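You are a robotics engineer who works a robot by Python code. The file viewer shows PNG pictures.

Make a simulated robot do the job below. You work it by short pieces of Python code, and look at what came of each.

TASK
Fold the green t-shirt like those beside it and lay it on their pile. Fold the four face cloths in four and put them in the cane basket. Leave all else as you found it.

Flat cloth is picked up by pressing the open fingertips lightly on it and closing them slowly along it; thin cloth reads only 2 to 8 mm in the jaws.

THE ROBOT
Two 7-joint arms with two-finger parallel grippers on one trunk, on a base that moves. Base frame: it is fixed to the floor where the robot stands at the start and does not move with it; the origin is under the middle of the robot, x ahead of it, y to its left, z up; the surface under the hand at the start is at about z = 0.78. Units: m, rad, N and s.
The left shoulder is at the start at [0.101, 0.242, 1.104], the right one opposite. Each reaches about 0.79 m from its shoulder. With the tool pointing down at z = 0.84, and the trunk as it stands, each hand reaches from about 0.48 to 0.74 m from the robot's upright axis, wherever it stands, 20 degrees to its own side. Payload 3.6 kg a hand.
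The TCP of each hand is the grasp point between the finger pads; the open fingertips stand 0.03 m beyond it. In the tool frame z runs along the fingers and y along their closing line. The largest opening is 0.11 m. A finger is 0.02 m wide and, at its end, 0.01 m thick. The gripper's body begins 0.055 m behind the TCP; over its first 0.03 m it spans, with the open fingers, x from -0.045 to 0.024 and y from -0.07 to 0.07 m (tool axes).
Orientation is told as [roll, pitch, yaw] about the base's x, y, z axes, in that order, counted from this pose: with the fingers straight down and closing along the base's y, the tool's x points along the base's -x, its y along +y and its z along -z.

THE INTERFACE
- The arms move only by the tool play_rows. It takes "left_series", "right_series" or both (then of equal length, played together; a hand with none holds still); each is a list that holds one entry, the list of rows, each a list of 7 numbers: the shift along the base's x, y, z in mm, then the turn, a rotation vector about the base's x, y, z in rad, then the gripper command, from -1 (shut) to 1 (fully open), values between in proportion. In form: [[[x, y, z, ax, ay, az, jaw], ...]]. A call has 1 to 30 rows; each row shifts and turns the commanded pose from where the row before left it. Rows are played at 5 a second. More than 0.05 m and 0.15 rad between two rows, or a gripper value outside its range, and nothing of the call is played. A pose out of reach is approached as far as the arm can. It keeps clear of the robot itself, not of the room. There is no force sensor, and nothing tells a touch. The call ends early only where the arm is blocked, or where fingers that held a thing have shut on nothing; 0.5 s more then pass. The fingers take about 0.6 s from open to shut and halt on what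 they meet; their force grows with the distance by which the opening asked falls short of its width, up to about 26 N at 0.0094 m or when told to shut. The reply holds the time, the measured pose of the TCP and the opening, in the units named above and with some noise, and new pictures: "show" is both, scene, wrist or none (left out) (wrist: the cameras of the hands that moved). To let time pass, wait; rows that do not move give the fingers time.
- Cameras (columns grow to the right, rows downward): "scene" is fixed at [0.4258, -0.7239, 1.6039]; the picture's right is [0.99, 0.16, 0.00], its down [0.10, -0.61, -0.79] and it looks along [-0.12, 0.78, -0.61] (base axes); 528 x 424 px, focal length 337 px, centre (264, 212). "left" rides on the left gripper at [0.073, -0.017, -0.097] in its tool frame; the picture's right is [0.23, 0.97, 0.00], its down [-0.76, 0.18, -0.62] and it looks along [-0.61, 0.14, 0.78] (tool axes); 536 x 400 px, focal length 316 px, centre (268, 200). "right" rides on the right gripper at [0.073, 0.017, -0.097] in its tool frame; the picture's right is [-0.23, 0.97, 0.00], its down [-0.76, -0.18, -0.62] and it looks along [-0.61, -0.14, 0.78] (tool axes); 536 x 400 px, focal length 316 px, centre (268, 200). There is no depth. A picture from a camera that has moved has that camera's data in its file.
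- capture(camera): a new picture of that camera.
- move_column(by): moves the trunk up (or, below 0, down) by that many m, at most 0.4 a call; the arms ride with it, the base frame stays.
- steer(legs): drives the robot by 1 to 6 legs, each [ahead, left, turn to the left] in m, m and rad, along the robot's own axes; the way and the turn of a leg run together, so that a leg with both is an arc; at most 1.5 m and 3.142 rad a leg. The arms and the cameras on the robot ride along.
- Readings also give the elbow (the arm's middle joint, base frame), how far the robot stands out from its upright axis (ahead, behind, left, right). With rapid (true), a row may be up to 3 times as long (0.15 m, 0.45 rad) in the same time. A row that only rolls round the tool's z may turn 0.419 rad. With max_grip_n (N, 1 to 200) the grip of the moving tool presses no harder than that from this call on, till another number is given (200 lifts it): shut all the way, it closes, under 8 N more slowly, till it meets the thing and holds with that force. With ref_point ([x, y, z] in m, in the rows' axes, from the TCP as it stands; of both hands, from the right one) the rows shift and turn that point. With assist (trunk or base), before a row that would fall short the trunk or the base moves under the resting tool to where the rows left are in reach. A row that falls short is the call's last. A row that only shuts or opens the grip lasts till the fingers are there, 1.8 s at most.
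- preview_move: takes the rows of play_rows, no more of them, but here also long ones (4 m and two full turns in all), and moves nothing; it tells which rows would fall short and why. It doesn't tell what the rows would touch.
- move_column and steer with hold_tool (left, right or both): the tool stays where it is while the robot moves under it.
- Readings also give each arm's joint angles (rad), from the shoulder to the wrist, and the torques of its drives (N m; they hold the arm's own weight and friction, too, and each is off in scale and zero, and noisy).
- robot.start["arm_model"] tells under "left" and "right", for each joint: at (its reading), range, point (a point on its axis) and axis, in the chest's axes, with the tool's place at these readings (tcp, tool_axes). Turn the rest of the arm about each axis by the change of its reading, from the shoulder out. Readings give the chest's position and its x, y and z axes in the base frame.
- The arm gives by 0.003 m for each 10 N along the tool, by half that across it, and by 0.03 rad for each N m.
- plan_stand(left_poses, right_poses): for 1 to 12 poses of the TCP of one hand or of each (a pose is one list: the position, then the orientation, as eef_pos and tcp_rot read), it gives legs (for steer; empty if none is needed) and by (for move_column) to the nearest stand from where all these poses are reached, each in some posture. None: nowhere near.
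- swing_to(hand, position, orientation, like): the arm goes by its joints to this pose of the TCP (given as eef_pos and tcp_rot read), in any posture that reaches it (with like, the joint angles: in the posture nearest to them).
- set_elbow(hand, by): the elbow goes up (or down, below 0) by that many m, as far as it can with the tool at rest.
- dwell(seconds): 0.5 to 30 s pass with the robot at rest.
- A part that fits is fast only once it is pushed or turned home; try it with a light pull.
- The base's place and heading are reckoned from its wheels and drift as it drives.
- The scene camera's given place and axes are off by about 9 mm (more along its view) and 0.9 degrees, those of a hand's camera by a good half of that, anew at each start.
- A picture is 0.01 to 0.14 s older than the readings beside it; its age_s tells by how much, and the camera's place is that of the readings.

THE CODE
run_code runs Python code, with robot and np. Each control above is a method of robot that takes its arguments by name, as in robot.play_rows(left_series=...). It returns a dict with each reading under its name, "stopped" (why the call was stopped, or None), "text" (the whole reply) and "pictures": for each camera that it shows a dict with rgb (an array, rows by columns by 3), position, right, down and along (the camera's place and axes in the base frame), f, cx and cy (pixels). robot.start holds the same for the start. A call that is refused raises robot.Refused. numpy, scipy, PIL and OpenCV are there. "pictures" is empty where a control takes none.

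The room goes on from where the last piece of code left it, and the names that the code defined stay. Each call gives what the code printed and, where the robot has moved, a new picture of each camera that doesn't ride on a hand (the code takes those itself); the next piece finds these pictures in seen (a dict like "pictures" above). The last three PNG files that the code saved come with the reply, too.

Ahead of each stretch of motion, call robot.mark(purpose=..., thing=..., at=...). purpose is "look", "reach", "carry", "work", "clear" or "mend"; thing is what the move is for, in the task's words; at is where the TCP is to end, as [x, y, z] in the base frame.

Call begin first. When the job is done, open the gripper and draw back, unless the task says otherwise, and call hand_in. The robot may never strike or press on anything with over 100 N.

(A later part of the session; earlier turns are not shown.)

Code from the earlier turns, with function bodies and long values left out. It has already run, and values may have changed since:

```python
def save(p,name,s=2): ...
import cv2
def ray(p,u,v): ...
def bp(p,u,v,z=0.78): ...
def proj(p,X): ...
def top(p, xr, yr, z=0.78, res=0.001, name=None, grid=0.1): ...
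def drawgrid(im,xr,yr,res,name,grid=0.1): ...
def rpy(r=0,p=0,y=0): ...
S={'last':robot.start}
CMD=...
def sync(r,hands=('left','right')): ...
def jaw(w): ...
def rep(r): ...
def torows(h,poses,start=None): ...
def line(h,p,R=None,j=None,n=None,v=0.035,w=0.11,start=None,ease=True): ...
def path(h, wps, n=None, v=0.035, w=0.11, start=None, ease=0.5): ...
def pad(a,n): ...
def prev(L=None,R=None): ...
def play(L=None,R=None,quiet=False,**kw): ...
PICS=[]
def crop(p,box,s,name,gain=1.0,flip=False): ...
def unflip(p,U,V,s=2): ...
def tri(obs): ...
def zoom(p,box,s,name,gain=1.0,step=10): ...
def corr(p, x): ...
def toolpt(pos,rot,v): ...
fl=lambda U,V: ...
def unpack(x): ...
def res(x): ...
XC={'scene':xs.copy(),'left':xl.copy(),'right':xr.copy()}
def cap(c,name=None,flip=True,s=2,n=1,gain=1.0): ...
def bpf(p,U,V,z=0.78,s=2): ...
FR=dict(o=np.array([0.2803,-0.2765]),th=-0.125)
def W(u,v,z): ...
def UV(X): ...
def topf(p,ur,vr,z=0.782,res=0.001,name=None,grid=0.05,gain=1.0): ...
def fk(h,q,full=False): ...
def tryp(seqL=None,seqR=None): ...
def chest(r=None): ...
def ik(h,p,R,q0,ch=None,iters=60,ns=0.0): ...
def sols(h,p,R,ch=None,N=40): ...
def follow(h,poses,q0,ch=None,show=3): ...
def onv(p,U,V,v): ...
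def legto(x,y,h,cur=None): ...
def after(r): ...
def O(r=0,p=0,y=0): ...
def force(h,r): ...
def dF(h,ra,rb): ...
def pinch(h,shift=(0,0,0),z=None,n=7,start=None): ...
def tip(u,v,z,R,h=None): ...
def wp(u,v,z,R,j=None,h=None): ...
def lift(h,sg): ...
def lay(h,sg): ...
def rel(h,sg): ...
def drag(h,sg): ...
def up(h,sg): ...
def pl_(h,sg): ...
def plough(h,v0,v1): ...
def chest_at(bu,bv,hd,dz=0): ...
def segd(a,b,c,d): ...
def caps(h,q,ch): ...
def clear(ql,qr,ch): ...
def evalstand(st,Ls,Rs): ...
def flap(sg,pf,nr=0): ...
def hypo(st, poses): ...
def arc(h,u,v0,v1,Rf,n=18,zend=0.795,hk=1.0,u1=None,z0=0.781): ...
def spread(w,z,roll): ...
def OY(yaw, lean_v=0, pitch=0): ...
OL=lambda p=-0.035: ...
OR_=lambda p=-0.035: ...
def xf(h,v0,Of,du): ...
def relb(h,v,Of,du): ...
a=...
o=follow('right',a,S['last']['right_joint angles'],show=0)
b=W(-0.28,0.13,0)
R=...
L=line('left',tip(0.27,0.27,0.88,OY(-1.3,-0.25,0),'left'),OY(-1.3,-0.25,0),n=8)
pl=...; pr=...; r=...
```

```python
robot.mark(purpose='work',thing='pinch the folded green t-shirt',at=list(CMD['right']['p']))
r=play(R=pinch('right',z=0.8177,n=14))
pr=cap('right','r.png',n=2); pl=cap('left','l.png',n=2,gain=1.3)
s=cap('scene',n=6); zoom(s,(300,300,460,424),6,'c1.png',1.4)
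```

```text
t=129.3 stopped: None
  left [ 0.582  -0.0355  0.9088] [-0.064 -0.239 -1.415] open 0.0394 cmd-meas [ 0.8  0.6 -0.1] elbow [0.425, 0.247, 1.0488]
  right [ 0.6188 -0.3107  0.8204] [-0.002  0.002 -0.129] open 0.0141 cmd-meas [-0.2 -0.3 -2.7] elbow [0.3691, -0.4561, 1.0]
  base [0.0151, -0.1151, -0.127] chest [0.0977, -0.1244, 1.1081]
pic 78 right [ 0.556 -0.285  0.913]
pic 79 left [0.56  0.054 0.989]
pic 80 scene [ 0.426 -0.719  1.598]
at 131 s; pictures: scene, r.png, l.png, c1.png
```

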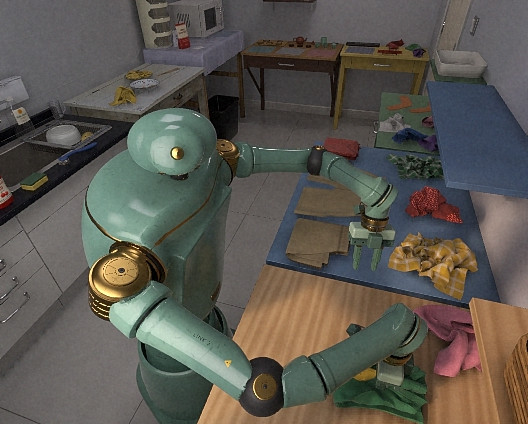

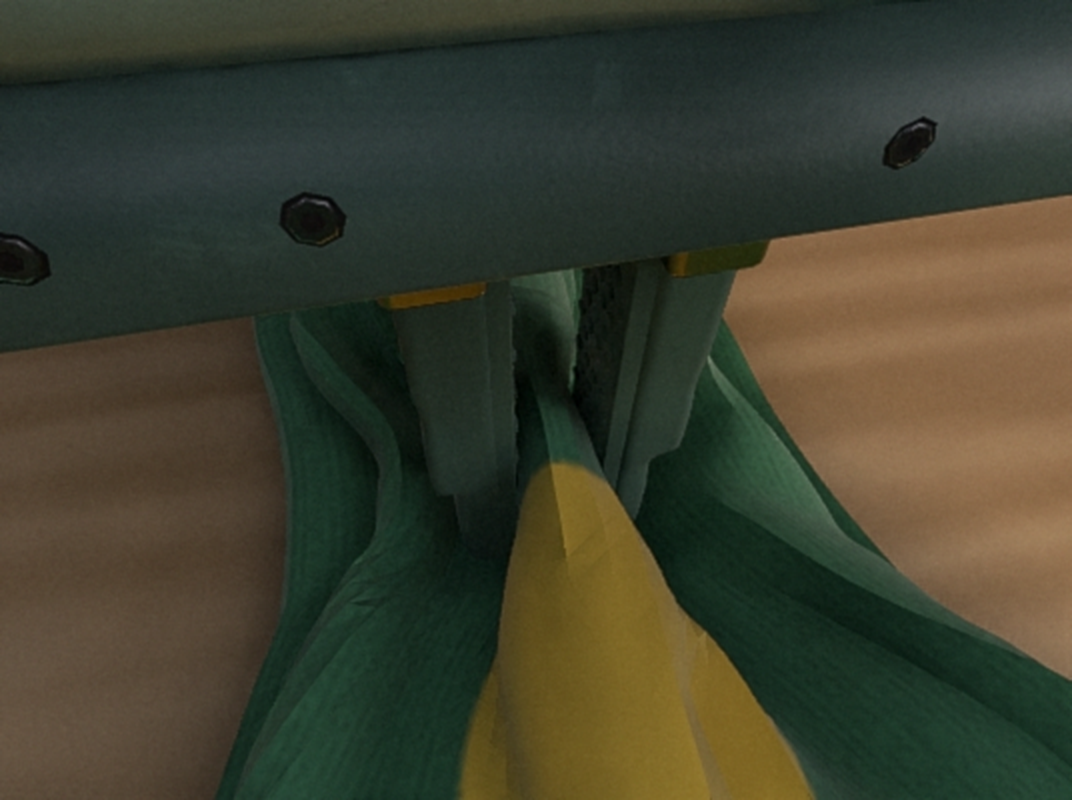

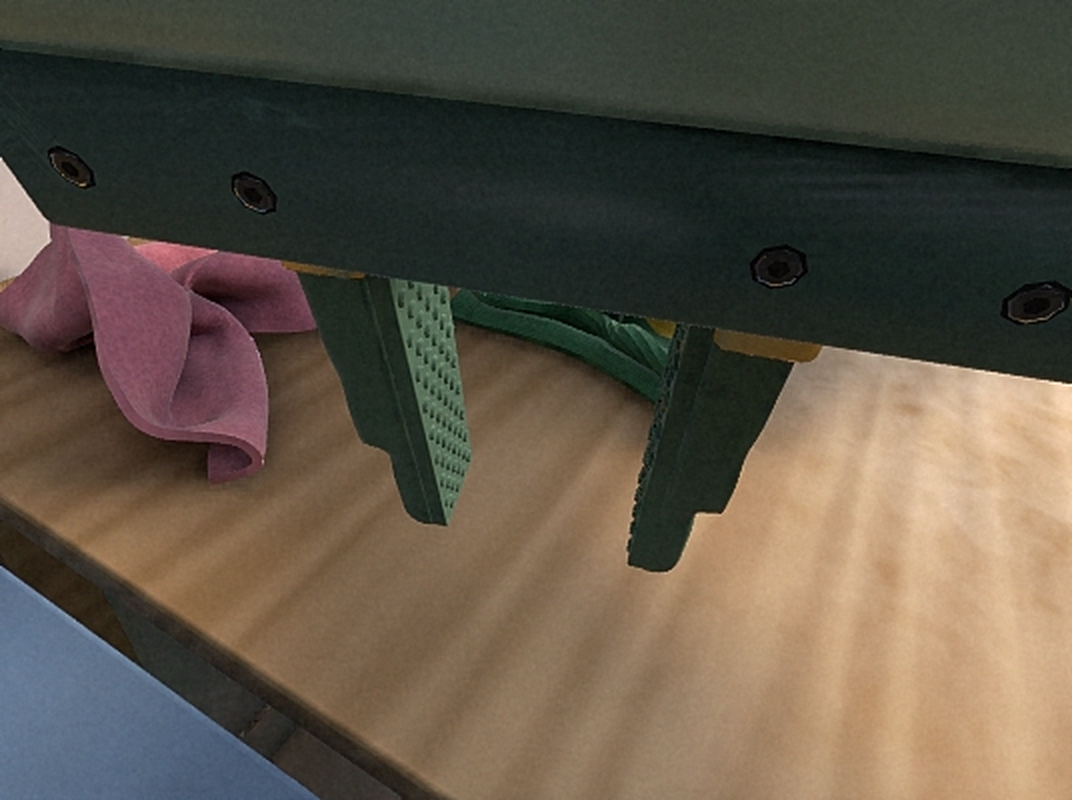

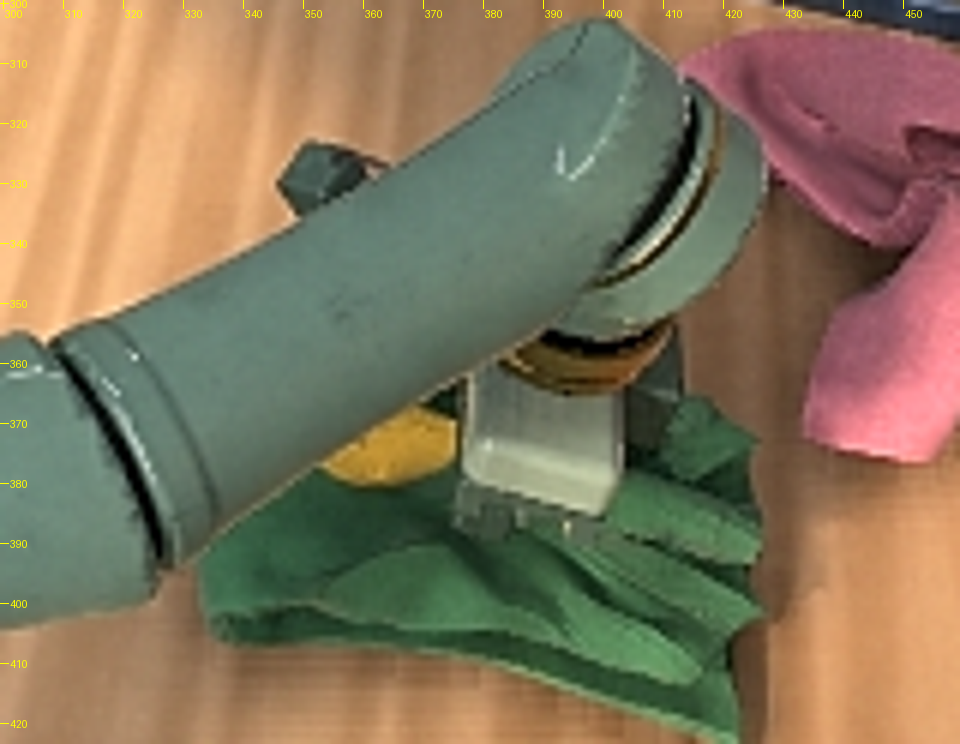

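```python
robot.mark(purpose='carry',thing='folded green t-shirt',at=list(W(0.177,-0.372,0.855)))
r=play(R=line('right',tip(0.335,0.003,0.845,O(),'right'),O(),n=6))
pr=cap('right','r.png',n=2); pl=cap('left','l.png',n=2,gain=1.3)
s=cap('scene',n=6); zoom(s,(300,300,460,424),6,'c1.png',1.4)
```

```text
t=132.5 stopped: None
  left [ 0.5824 -0.0356  0.9086] [-0.064 -0.239 -1.415] open 0.0394 cmd-meas [0.4 0.7 0.1] elbow [0.425, 0.247, 1.0488]
  right [ 0.6134 -0.3158  0.8776] [-0.001  0.003 -0.128] open 0.0136 cmd-meas [-0.3  0.5 -0.3] elbow [0.373, -0.4721, 1.0302]
  base [0.0151, -0.1151, -0.127] chest [0.0983, -0.1247, 1.108]
pic 81 right [ 0.55  -0.29   0.971]
pic 82 left [0.561 0.054 0.989]
pic 83 scene [ 0.426 -0.719  1.598]
at 135 s; pictures: scene, r.png, l.png, c1.png
```

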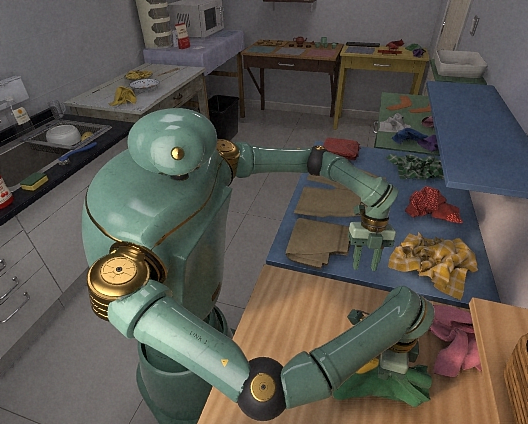

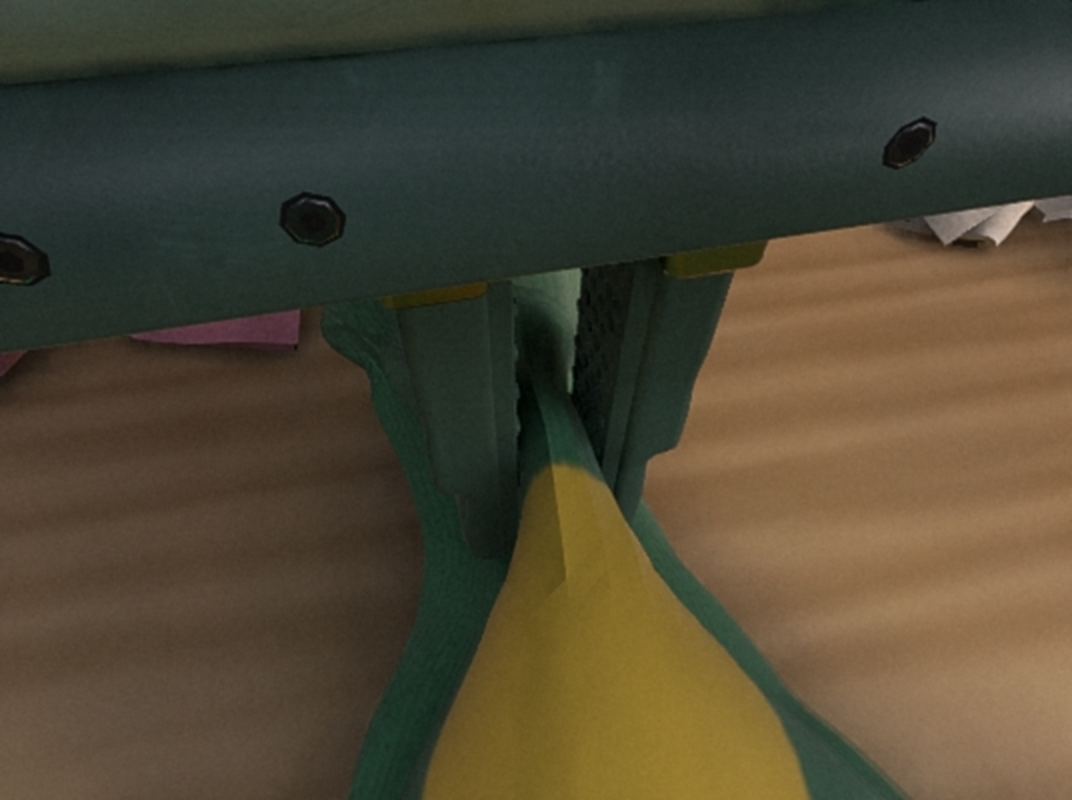

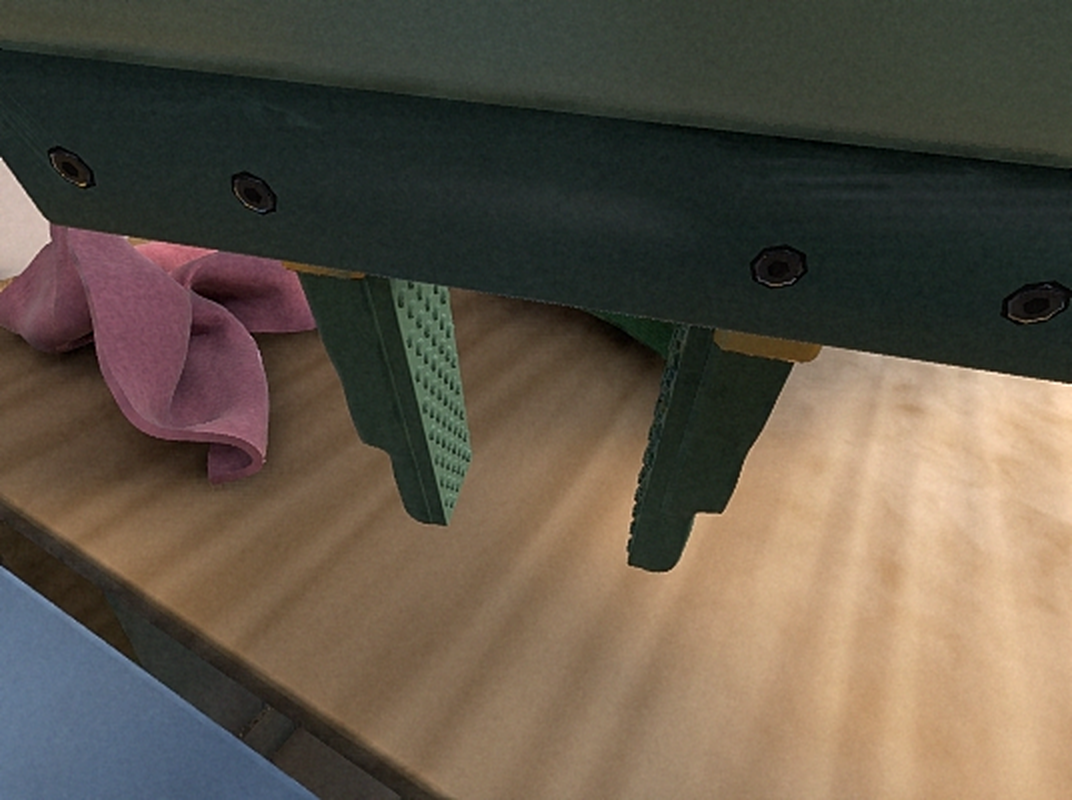

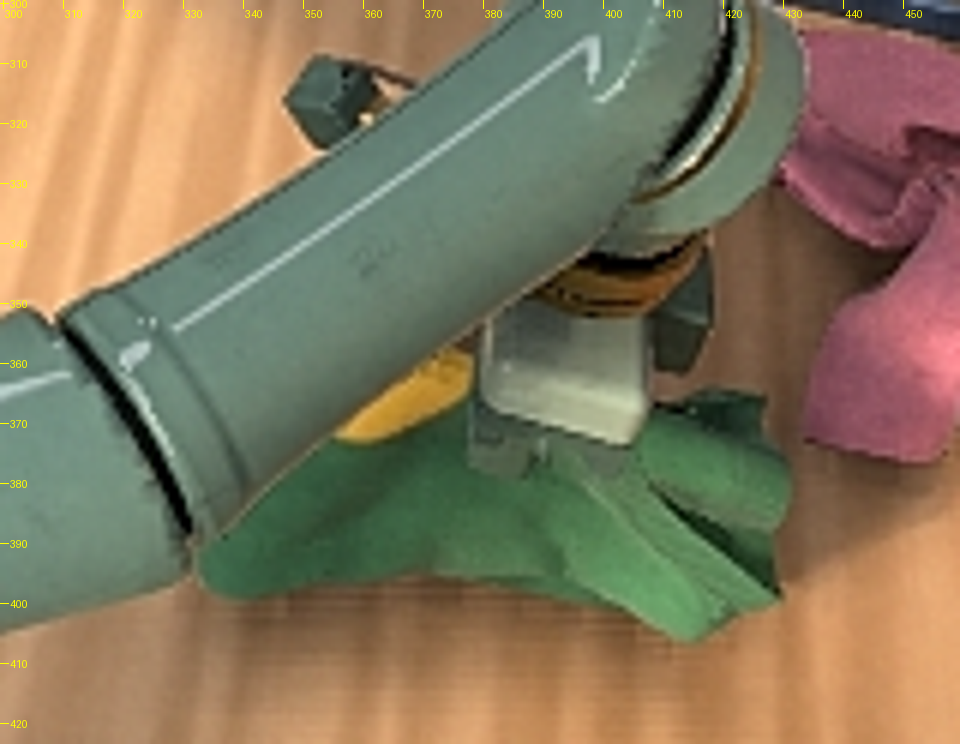

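```python
R=line('right',tip(0.30,-0.05,0.895,O(0,0,0.2),'right'),O(0,0,0.2),n=7)
L=line('left',tip(0.27,0.18,0.86,OY(-1.45,-0.75,0),'left'),OY(-1.45,-0.75,0),n=7)
r=prev(L,R)
if 'every row' in r['text']:
    r=play(L,R)
    pl=cap('left','l.png',n=3,gain=1.5); s=cap('scene',n=6); zoom(s,(280,280,460,424),6,'c1.png',1.4)
```

```text
every row is in reach
t=139.9 stopped: None
  left [ 0.5734 -0.1117  0.8812] [-0.112 -0.738 -1.53 ] open 0.0394 cmd-meas [-0.2  0.4  0.4] elbow [0.404, 0.2331, 0.97]
  right [ 0.5717 -0.3646  0.9274] [0.    0.002 0.073] open 0.0135 cmd-meas [ 0.   1.1 -0.1] elbow [0.347, -0.534, 1.0499]
  base [0.0151, -0.1151, -0.127] chest [0.0987, -0.1246, 1.1073]
pic 84 left [0.565 0.007 0.907]
pic 85 scene [ 0.426 -0.719  1.598]
at 142 s; pictures: scene, l.png, c1.png
```

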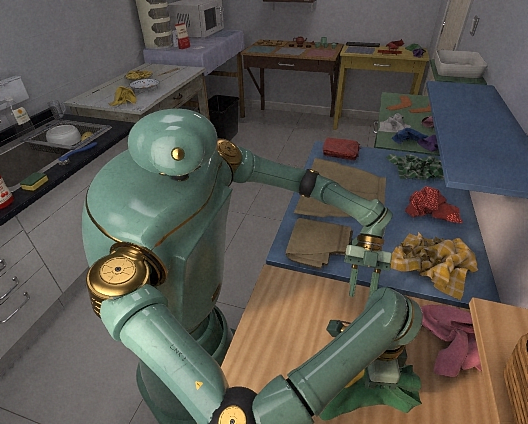

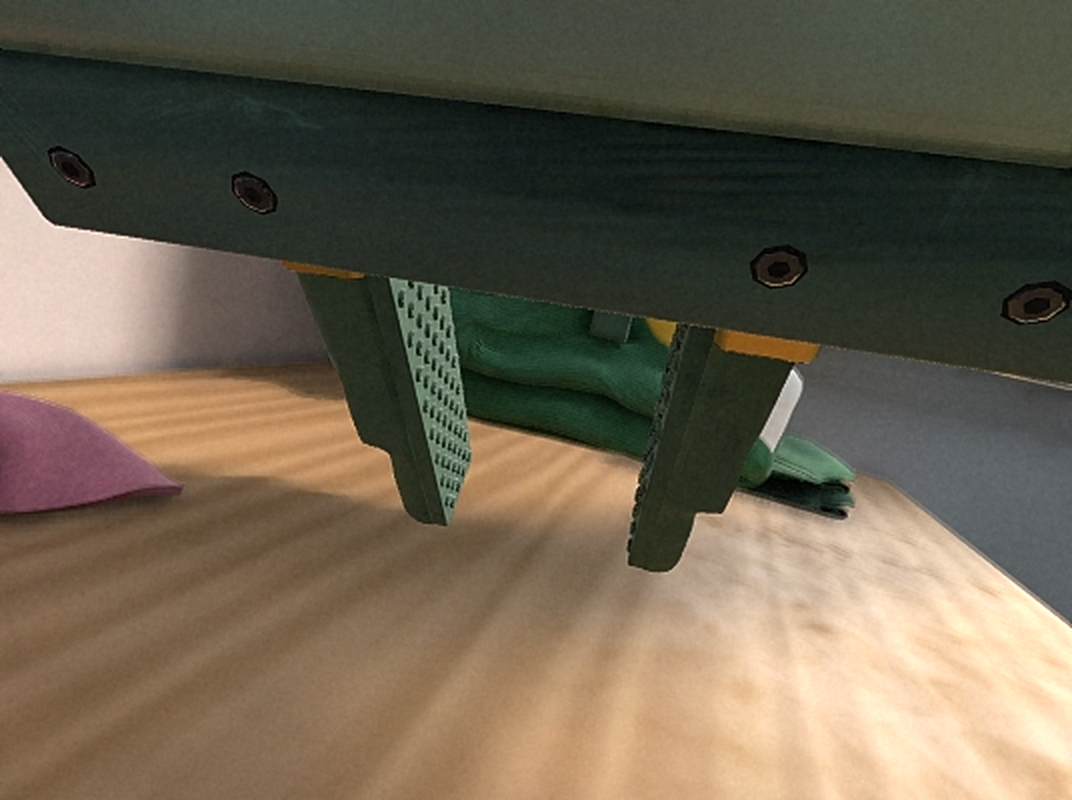

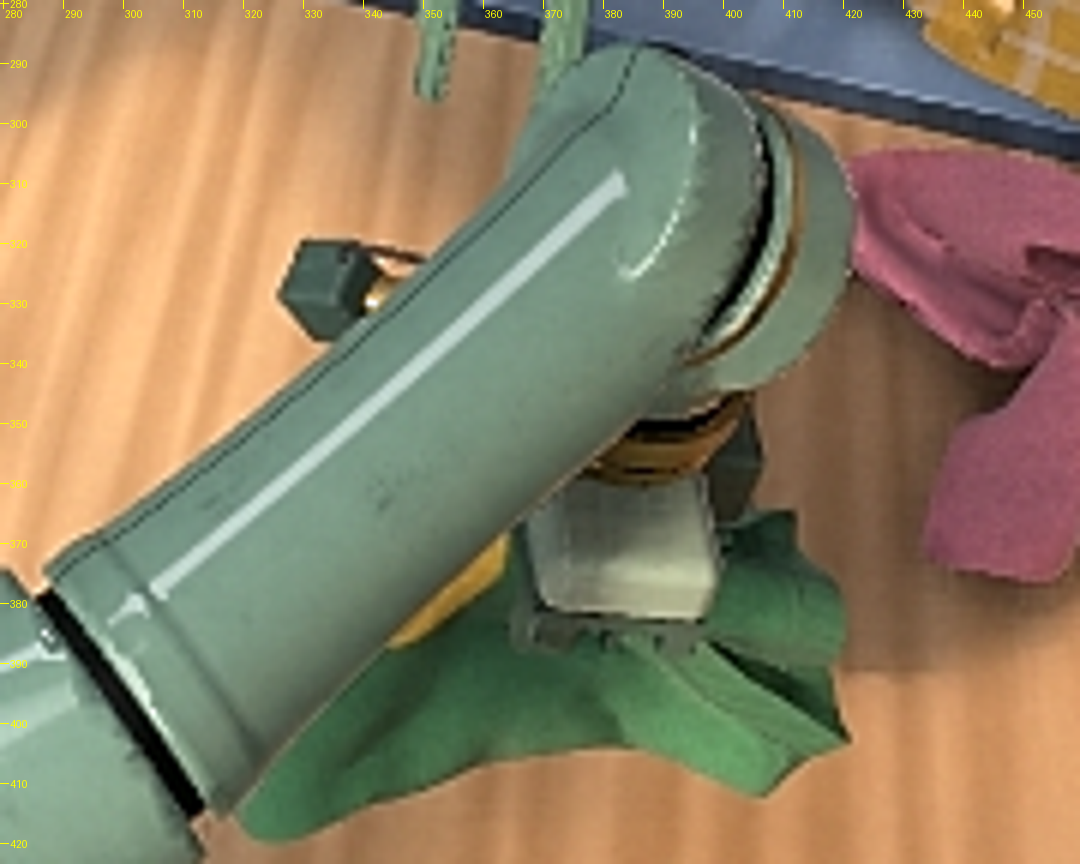

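```python
YP=1.555
R=path('right',[wp(0.23,-0.22,0.905,O(0,0,0.9),-1,'right'),wp(0.18,-0.355,0.90,O(0,0,1.5),-1,'right'),wp(0.177,-0.371,0.87,O(0,0,YP),-1,'right'),wp(0.177,-0.371,0.832,O(0,0,YP),-1,'right')],n=24,ease=0.4)
r=prev(R=R)
if 'every row' in r['text']:
    robot.mark(purpose='carry',thing='folded green t-shirt',at=list(R[-1][0]))
    r=play(R=R); print(UV(r['right_elbow']))
    pl=cap('left','l.png',n=3,gain=1.5); pr=cap('right','r.png',n=2,gain=1.3)
```

```text
every row is in reach
t=149.8 stopped: None
  left [ 0.5722 -0.1117  0.8816] [-0.11  -0.747 -1.533] open 0.0394 cmd-meas [ 1.   0.4 -0. ] elbow [0.4027, 0.2341, 0.9699]
  right [ 0.4091 -0.6691  0.8689] [-0.002  0.007  1.429] open 0.0133 cmd-meas [ 0.6  2.4 -4.6] elbow [0.1221, -0.667, 1.0229]
  base [0.0151, -0.1151, -0.127] chest [0.0974, -0.1243, 1.1083]
[-0.1083 -0.4072  1.0229]
pic 86 left [0.564 0.008 0.907]
pic 87 right [ 0.383 -0.731  0.962]
at 151 s; pictures: scene, l.png, r.png
```

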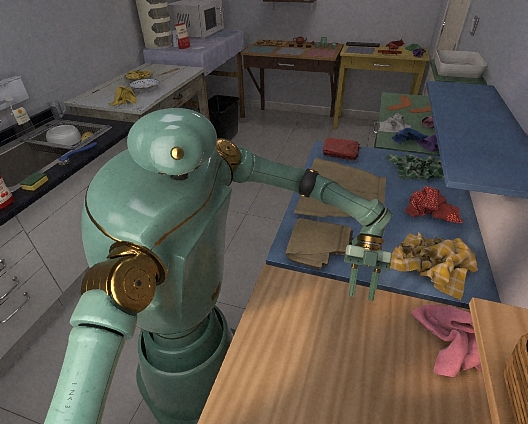

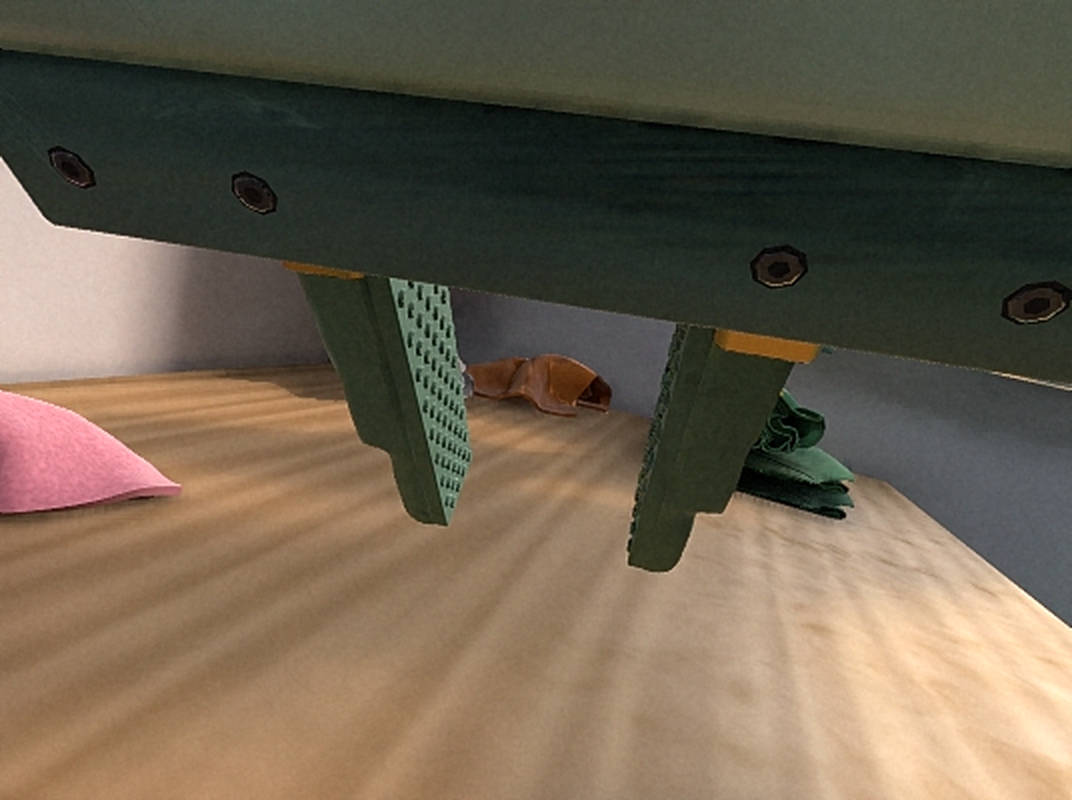

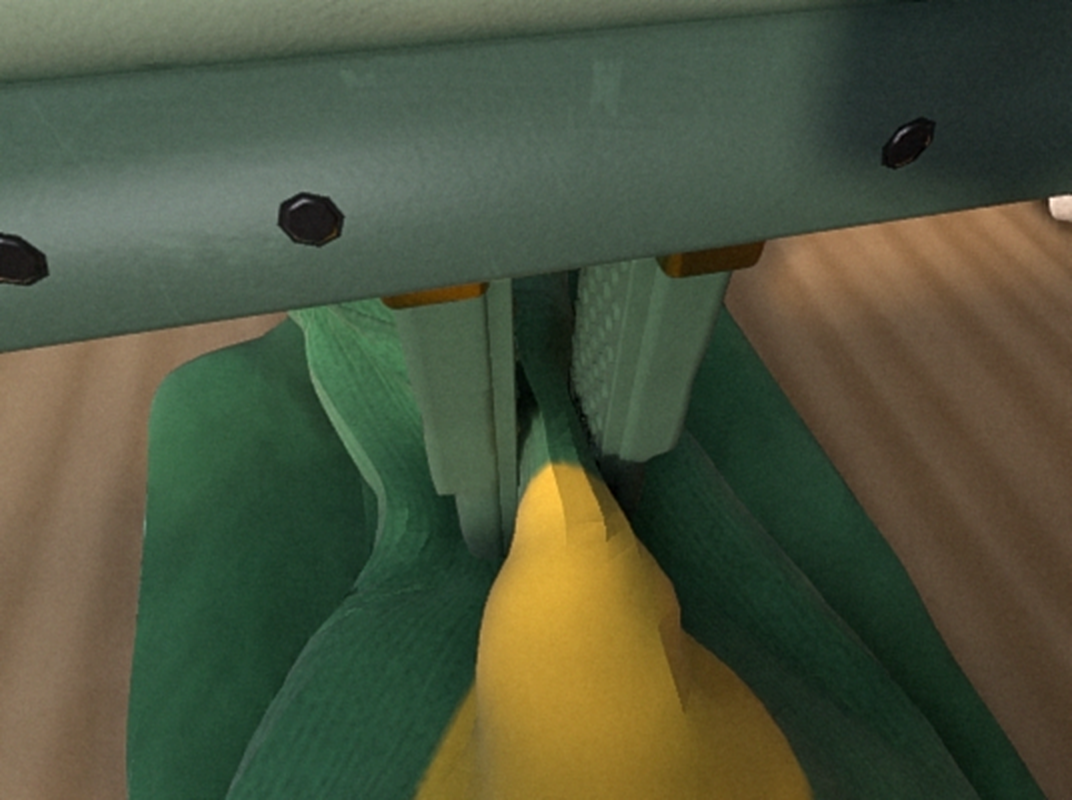

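```python
p=CMD['right']['p'].copy(); Rr=CMD['right']['R']
R=[(np.array([p[0],p[1],0.8672-0.003*s]),Rr,jaw(0.014+s*(0.09-0.014))) for s in np.linspace(0.08,1,12)]
robot.mark(purpose='work',thing='spread the folded green t-shirt flat on the pile',at=list(p))
r=play(R=R)
pl=cap('left','l.png',n=3,gain=1.5); pr=cap('right','r.png',n=2,gain=1.3)
```

```text
t=153.7 stopped: None
  left [ 0.5726 -0.1119  0.8815] [-0.112 -0.747 -1.531] open 0.0394 cmd-meas [0.6 0.6 0.1] elbow [0.4027, 0.2341, 0.9699]
  right [ 0.4094 -0.6673  0.8647] [ 0.004 -0.002  1.431] open 0.0903 cmd-meas [ 0.3  0.6 -0.5] elbow [0.1221, -0.667, 1.021]
  base [0.0151, -0.1151, -0.127] chest [0.0982, -0.1244, 1.1079]
pic 88 left [0.565 0.007 0.907]
pic 89 right [ 0.384 -0.73   0.957]
at 154 s; pictures: scene, l.png, r.png
```

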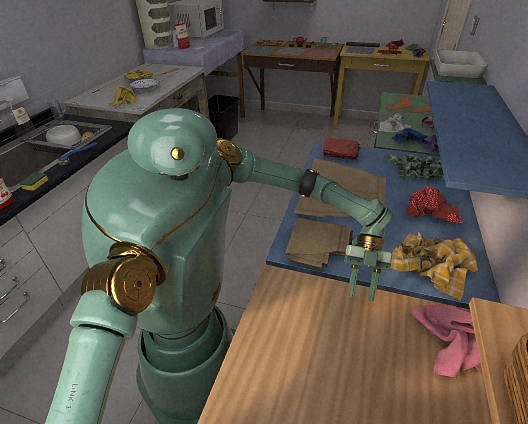

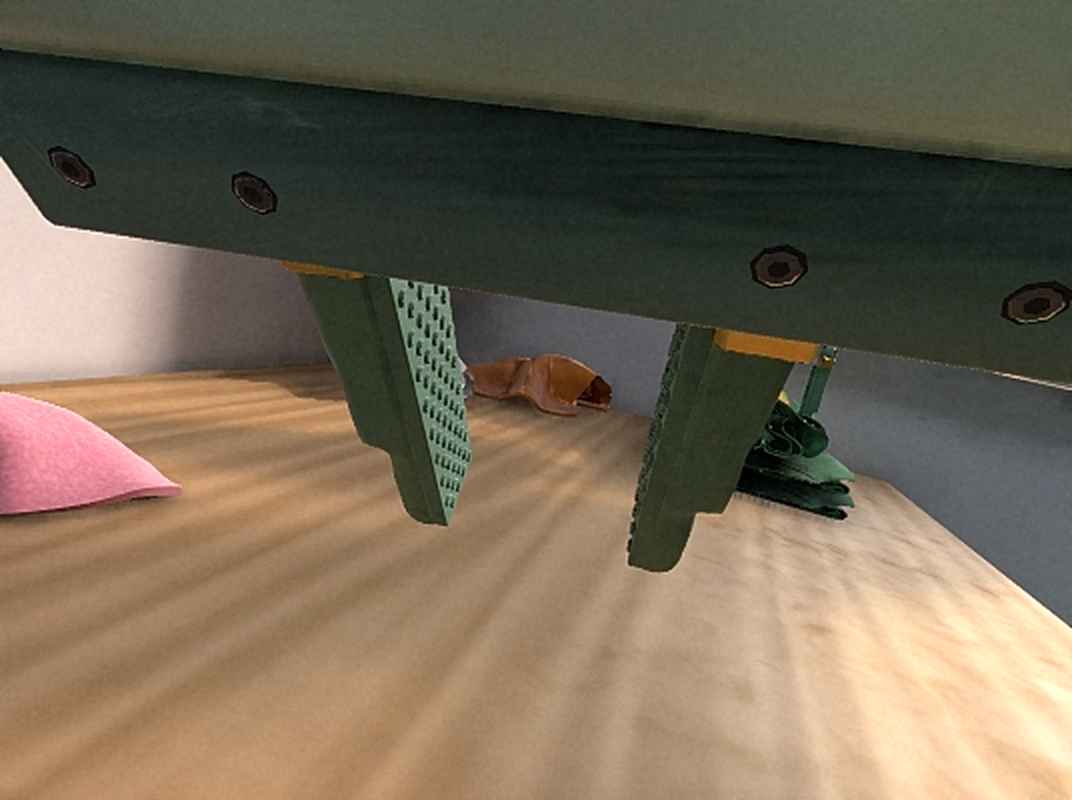

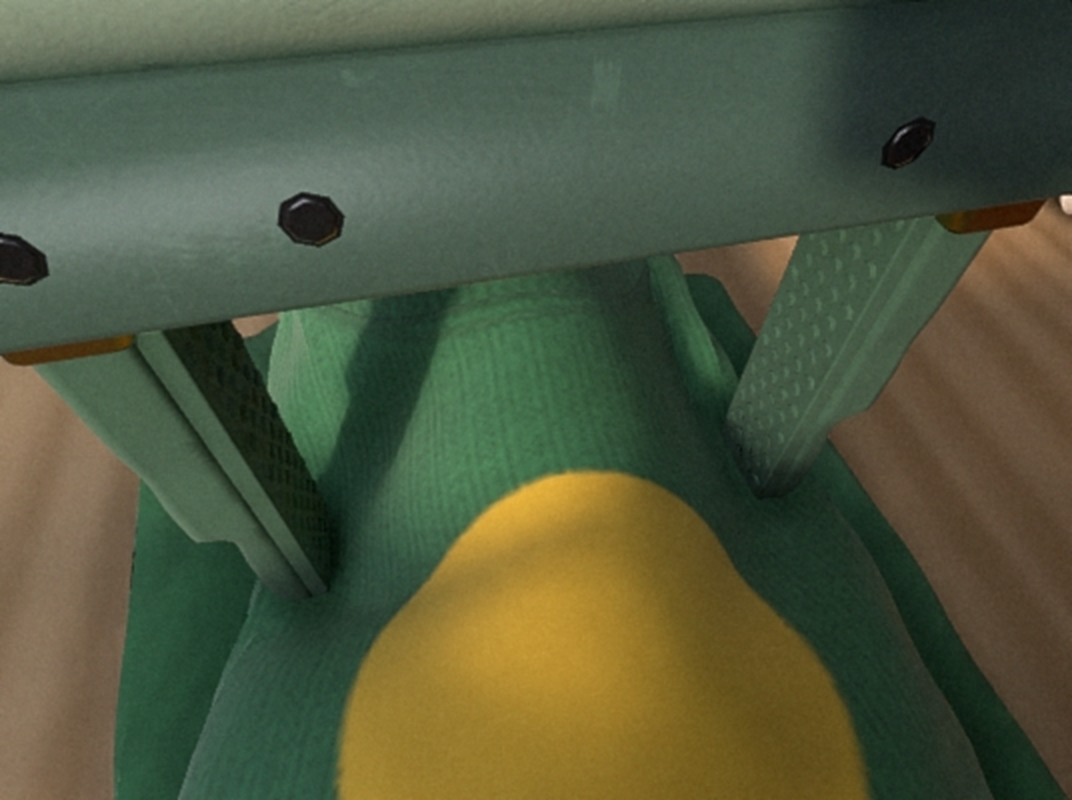

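```python
R=path('right',[wp(0.177,-0.373,0.88,O(0,0,YP),jaw(0.1),'right'),wp(0.177,-0.41,0.95,O(0,0,YP),jaw(0.11),'right')],n=6)
L=line('left',tip(0.20,-0.03,0.87,OY(-1.5,-0.62,0),'left'),OY(-1.5,-0.62,0),jaw(0.09),n=9)
r=prev(L,R)
if 'every row' in r['text']:
    robot.mark(purpose='clear',thing='folded green t-shirt',at=list(R[-1][0]))
    r=play(L,R)
    pl=cap('left','l.png',n=4,gain=1.6); pr=cap('right','r.png',n=3,gain=1.4)
    topf(pr,(0.03,0.33),(-0.55,-0.22),z=0.835,res=0.0004,name='t3.png',gain=1.6,grid=0.025);
```

```text
every row is in reach
t=156.2 stopped: None
  left [ 0.4763 -0.3152  0.8941] [-0.047 -0.618 -1.607] open 0.0904 cmd-meas [ 0.9  1.3 -0.1] elbow [0.4359, 0.0727, 0.99]
  right [ 0.4051 -0.7064  0.9825] [0.    0.    1.435] open 0.1083 cmd-meas [-0.3  1.  -0.2] elbow [0.1359, -0.6741, 1.069]
  base [0.0151, -0.1151, -0.127] chest [0.0983, -0.1246, 1.1079]
pic 90 left [ 0.471 -0.2    0.935]
pic 91 right [ 0.379 -0.769  1.075]
at 156 s; pictures: scene, l.png, r.png, t3.png
```

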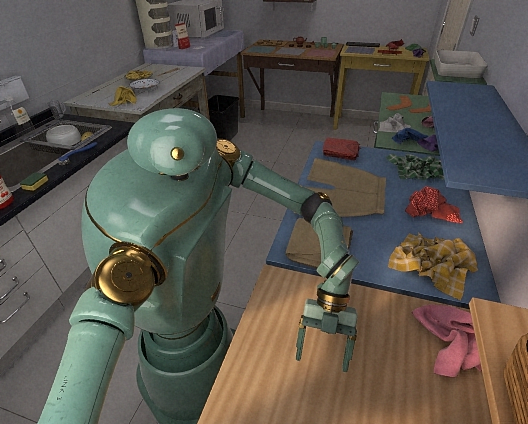

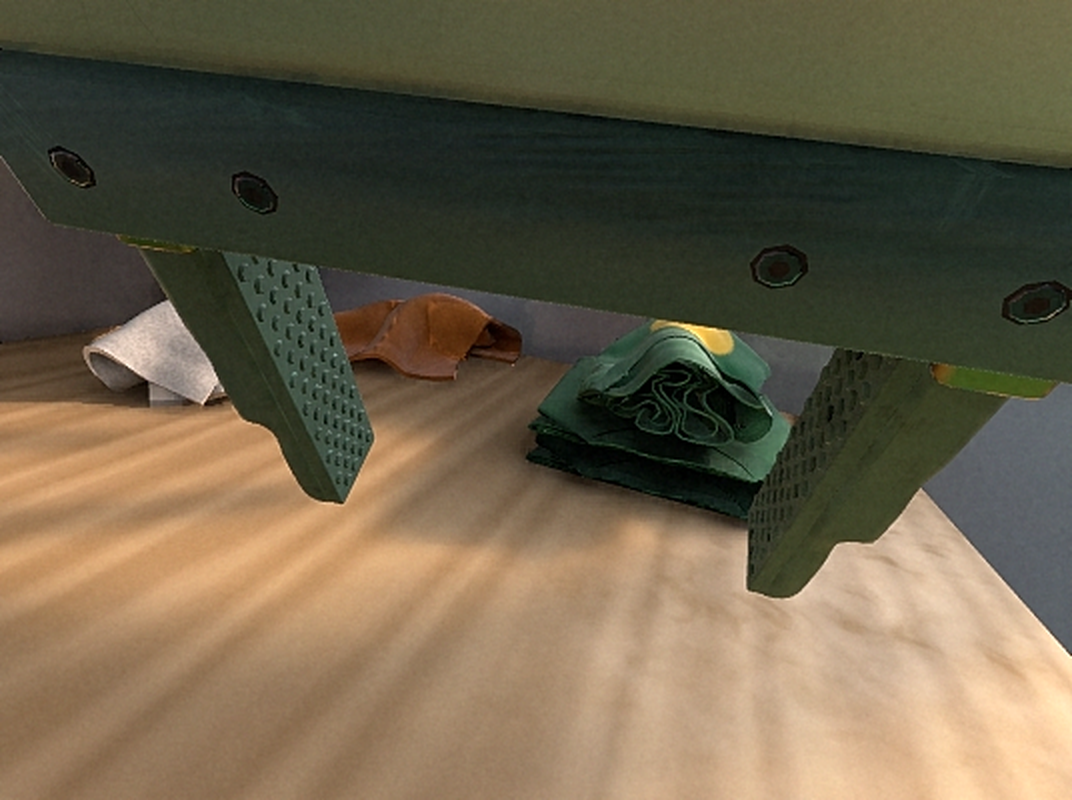

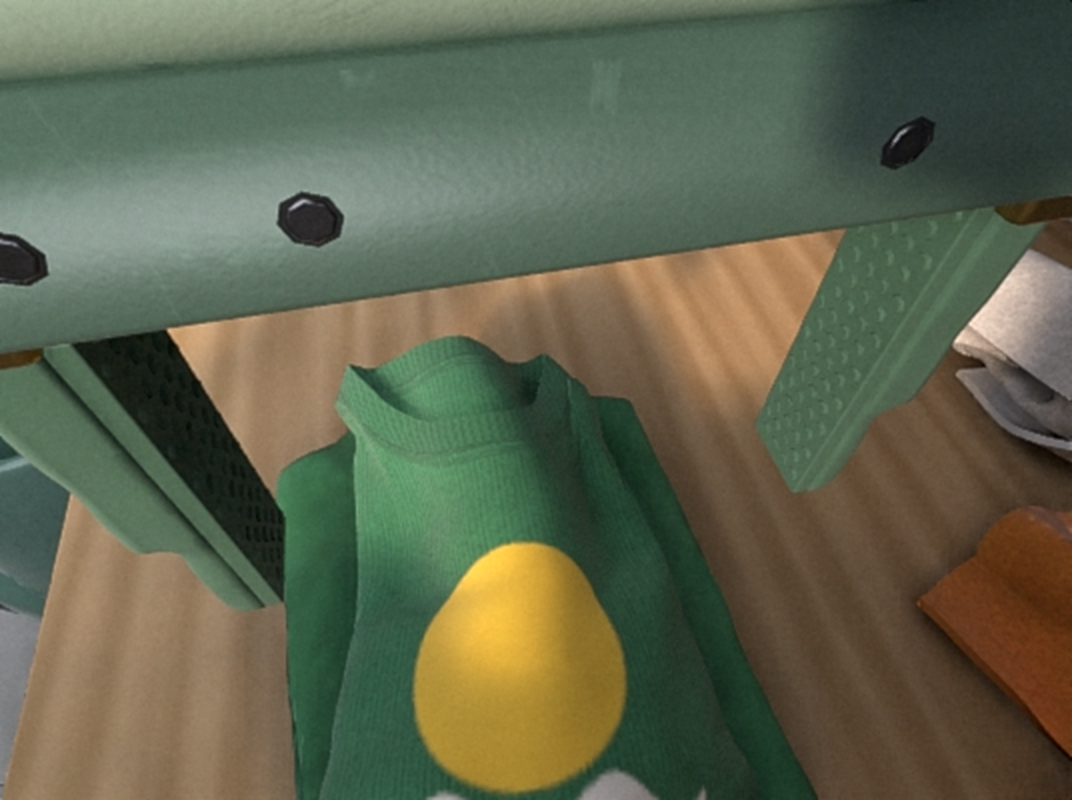

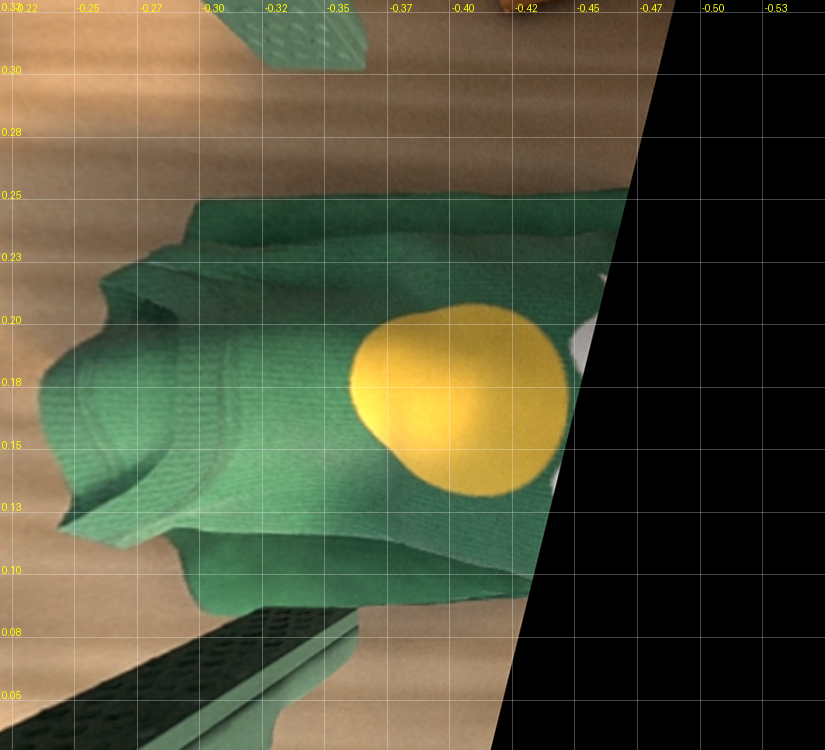

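```python
pl=cap('left',n=16)
crop(pl,(120,130,290,260),7,'c1.png',2.6,flip=True)
def endview(p,v,ur,zr,res,name,gain=2.5):
    us=ur[1]-res*(np.arange(int((ur[1]-ur[0])/res))+0.5); zs=zr[1]-res*(np.arange(int((zr[1]-zr[0])/res))+0.5)
    Z,U=np.meshgrid(zs,us,indexing='ij'); c,s=np.cos(FR['th']),np.sin(FR['th'])
    uv,zz=proj(p,np.stack([FR['o'][0]+c*U-s*v,FR['o'][1]+s*U+c*v,Z],-1)); uv=uv-0.5
    im=cv2.remap(np.clip(np.asarray(p['rgb'])*float(gain),0,255).astype(np.uint8),uv[...,0].astype(np.float32),uv[...,1].astype(np.float32),cv2.INTER_CUBIC)
    drawgrid(im,zr,ur,res,name,0.02)
endview(pl,-0.275,(0.06,0.29),(0.77,0.90),0.0002,'c2.png')
```

```text
pic 92 left [ 0.471 -0.2    0.935]
at 156 s; pictures: c1.png, c2.png
```

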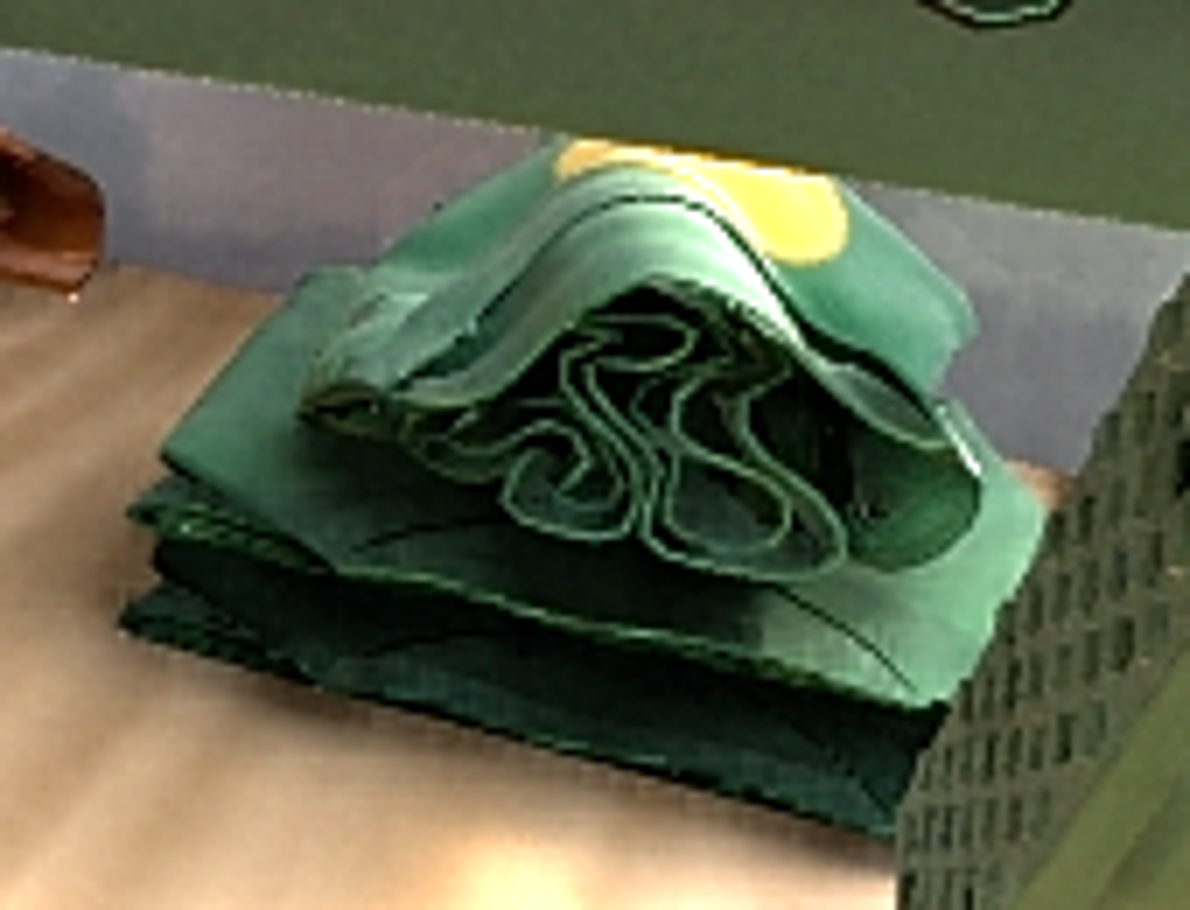

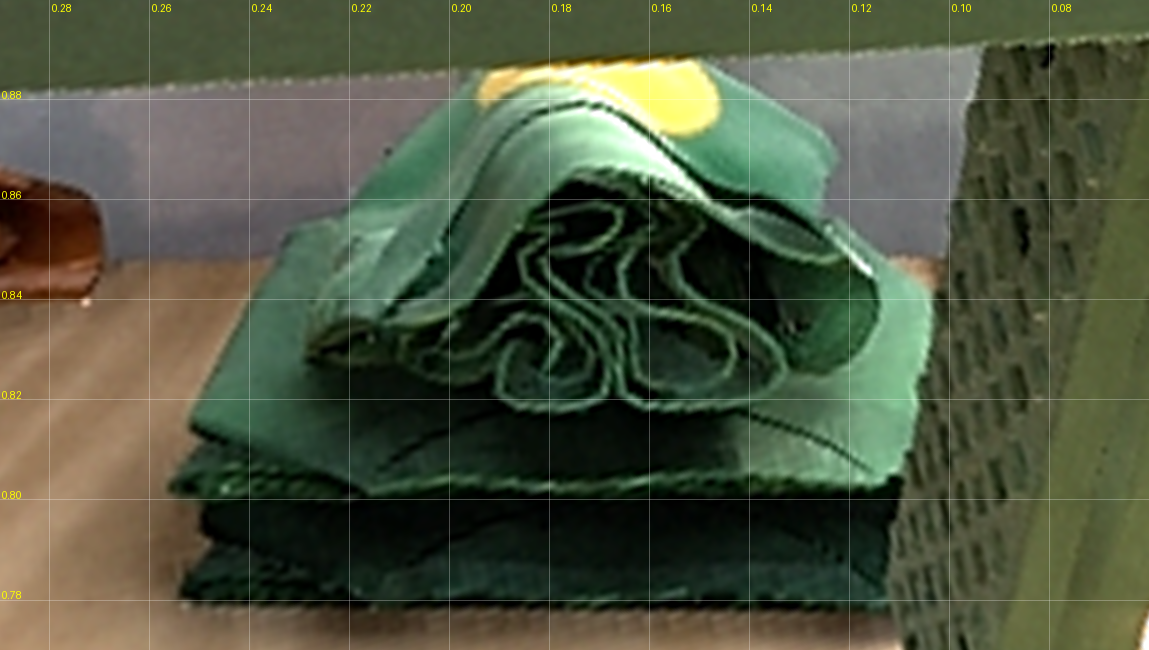

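```python
robot.mark(purpose='mend',thing='gathered hem of the folded green t-shirt',at=list(W(0.172,-0.335,0.89)))
b=W(-0.28,0.11,0)
r=robot.steer(legs=[legto(b[0],b[1],FR['th']-0.25)],hold_tool='both'); rep(r); sync(r); print(UV(r['right_elbow']))
R=path('right',[wp(0.172,-0.34,0.90,O(0,0,YP),jaw(0.06),'right'),wp(0.172,-0.335,0.857,O(0,0,YP),jaw(0.055),'right')],n=7)
r=prev(R=R)
if 'every row' in r['text']:
    r=play(R=R)
    pl=cap('left',n=8); pr=cap('right','r.png',n=3,gain=1.4)
    endview(pl,-0.335,(0.06,0.29),(0.77,0.92),0.00025,'c2.png')
```

```text
t=158.8 stopped: None
  left [ 0.4758 -0.317   0.8933] [-0.049 -0.618 -1.612] open 0.0904 cmd-meas [1.4 3.1 0.7] elbow [0.49, 0.075, 0.9841]
  right [ 0.4024 -0.7091  0.982 ] [ 0.005 -0.002  1.426] open 0.1083 cmd-meas [2.4 3.7 0.3] elbow [0.1379, -0.6812, 1.0579]
  base [0.0163, -0.1331, -0.373] chest [0.0943, -0.1629, 1.1074]
[-0.0908 -0.4193  1.0579]
every row is in reach
t=160.7 stopped: None
  left [ 0.4757 -0.3165  0.8937] [-0.049 -0.618 -1.614] open 0.0904 cmd-meas [ 0.1 -0.5 -0.4] elbow [0.49, 0.075, 0.9841]
  right [ 0.4091 -0.6291  0.8891] [ 0.    -0.004  1.431] open 0.0554 cmd-meas [ 0.1 -1.2  0.2] elbow [0.1292, -0.6758, 1.02]
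  base [0.0163, -0.1331, -0.373] chest [0.094, -0.1623, 1.108]
pic 93 left [ 0.471 -0.201  0.934]
pic 94 right [ 0.383 -0.692  0.982]
at 161 s; pictures: scene, r.png, c2.png
```

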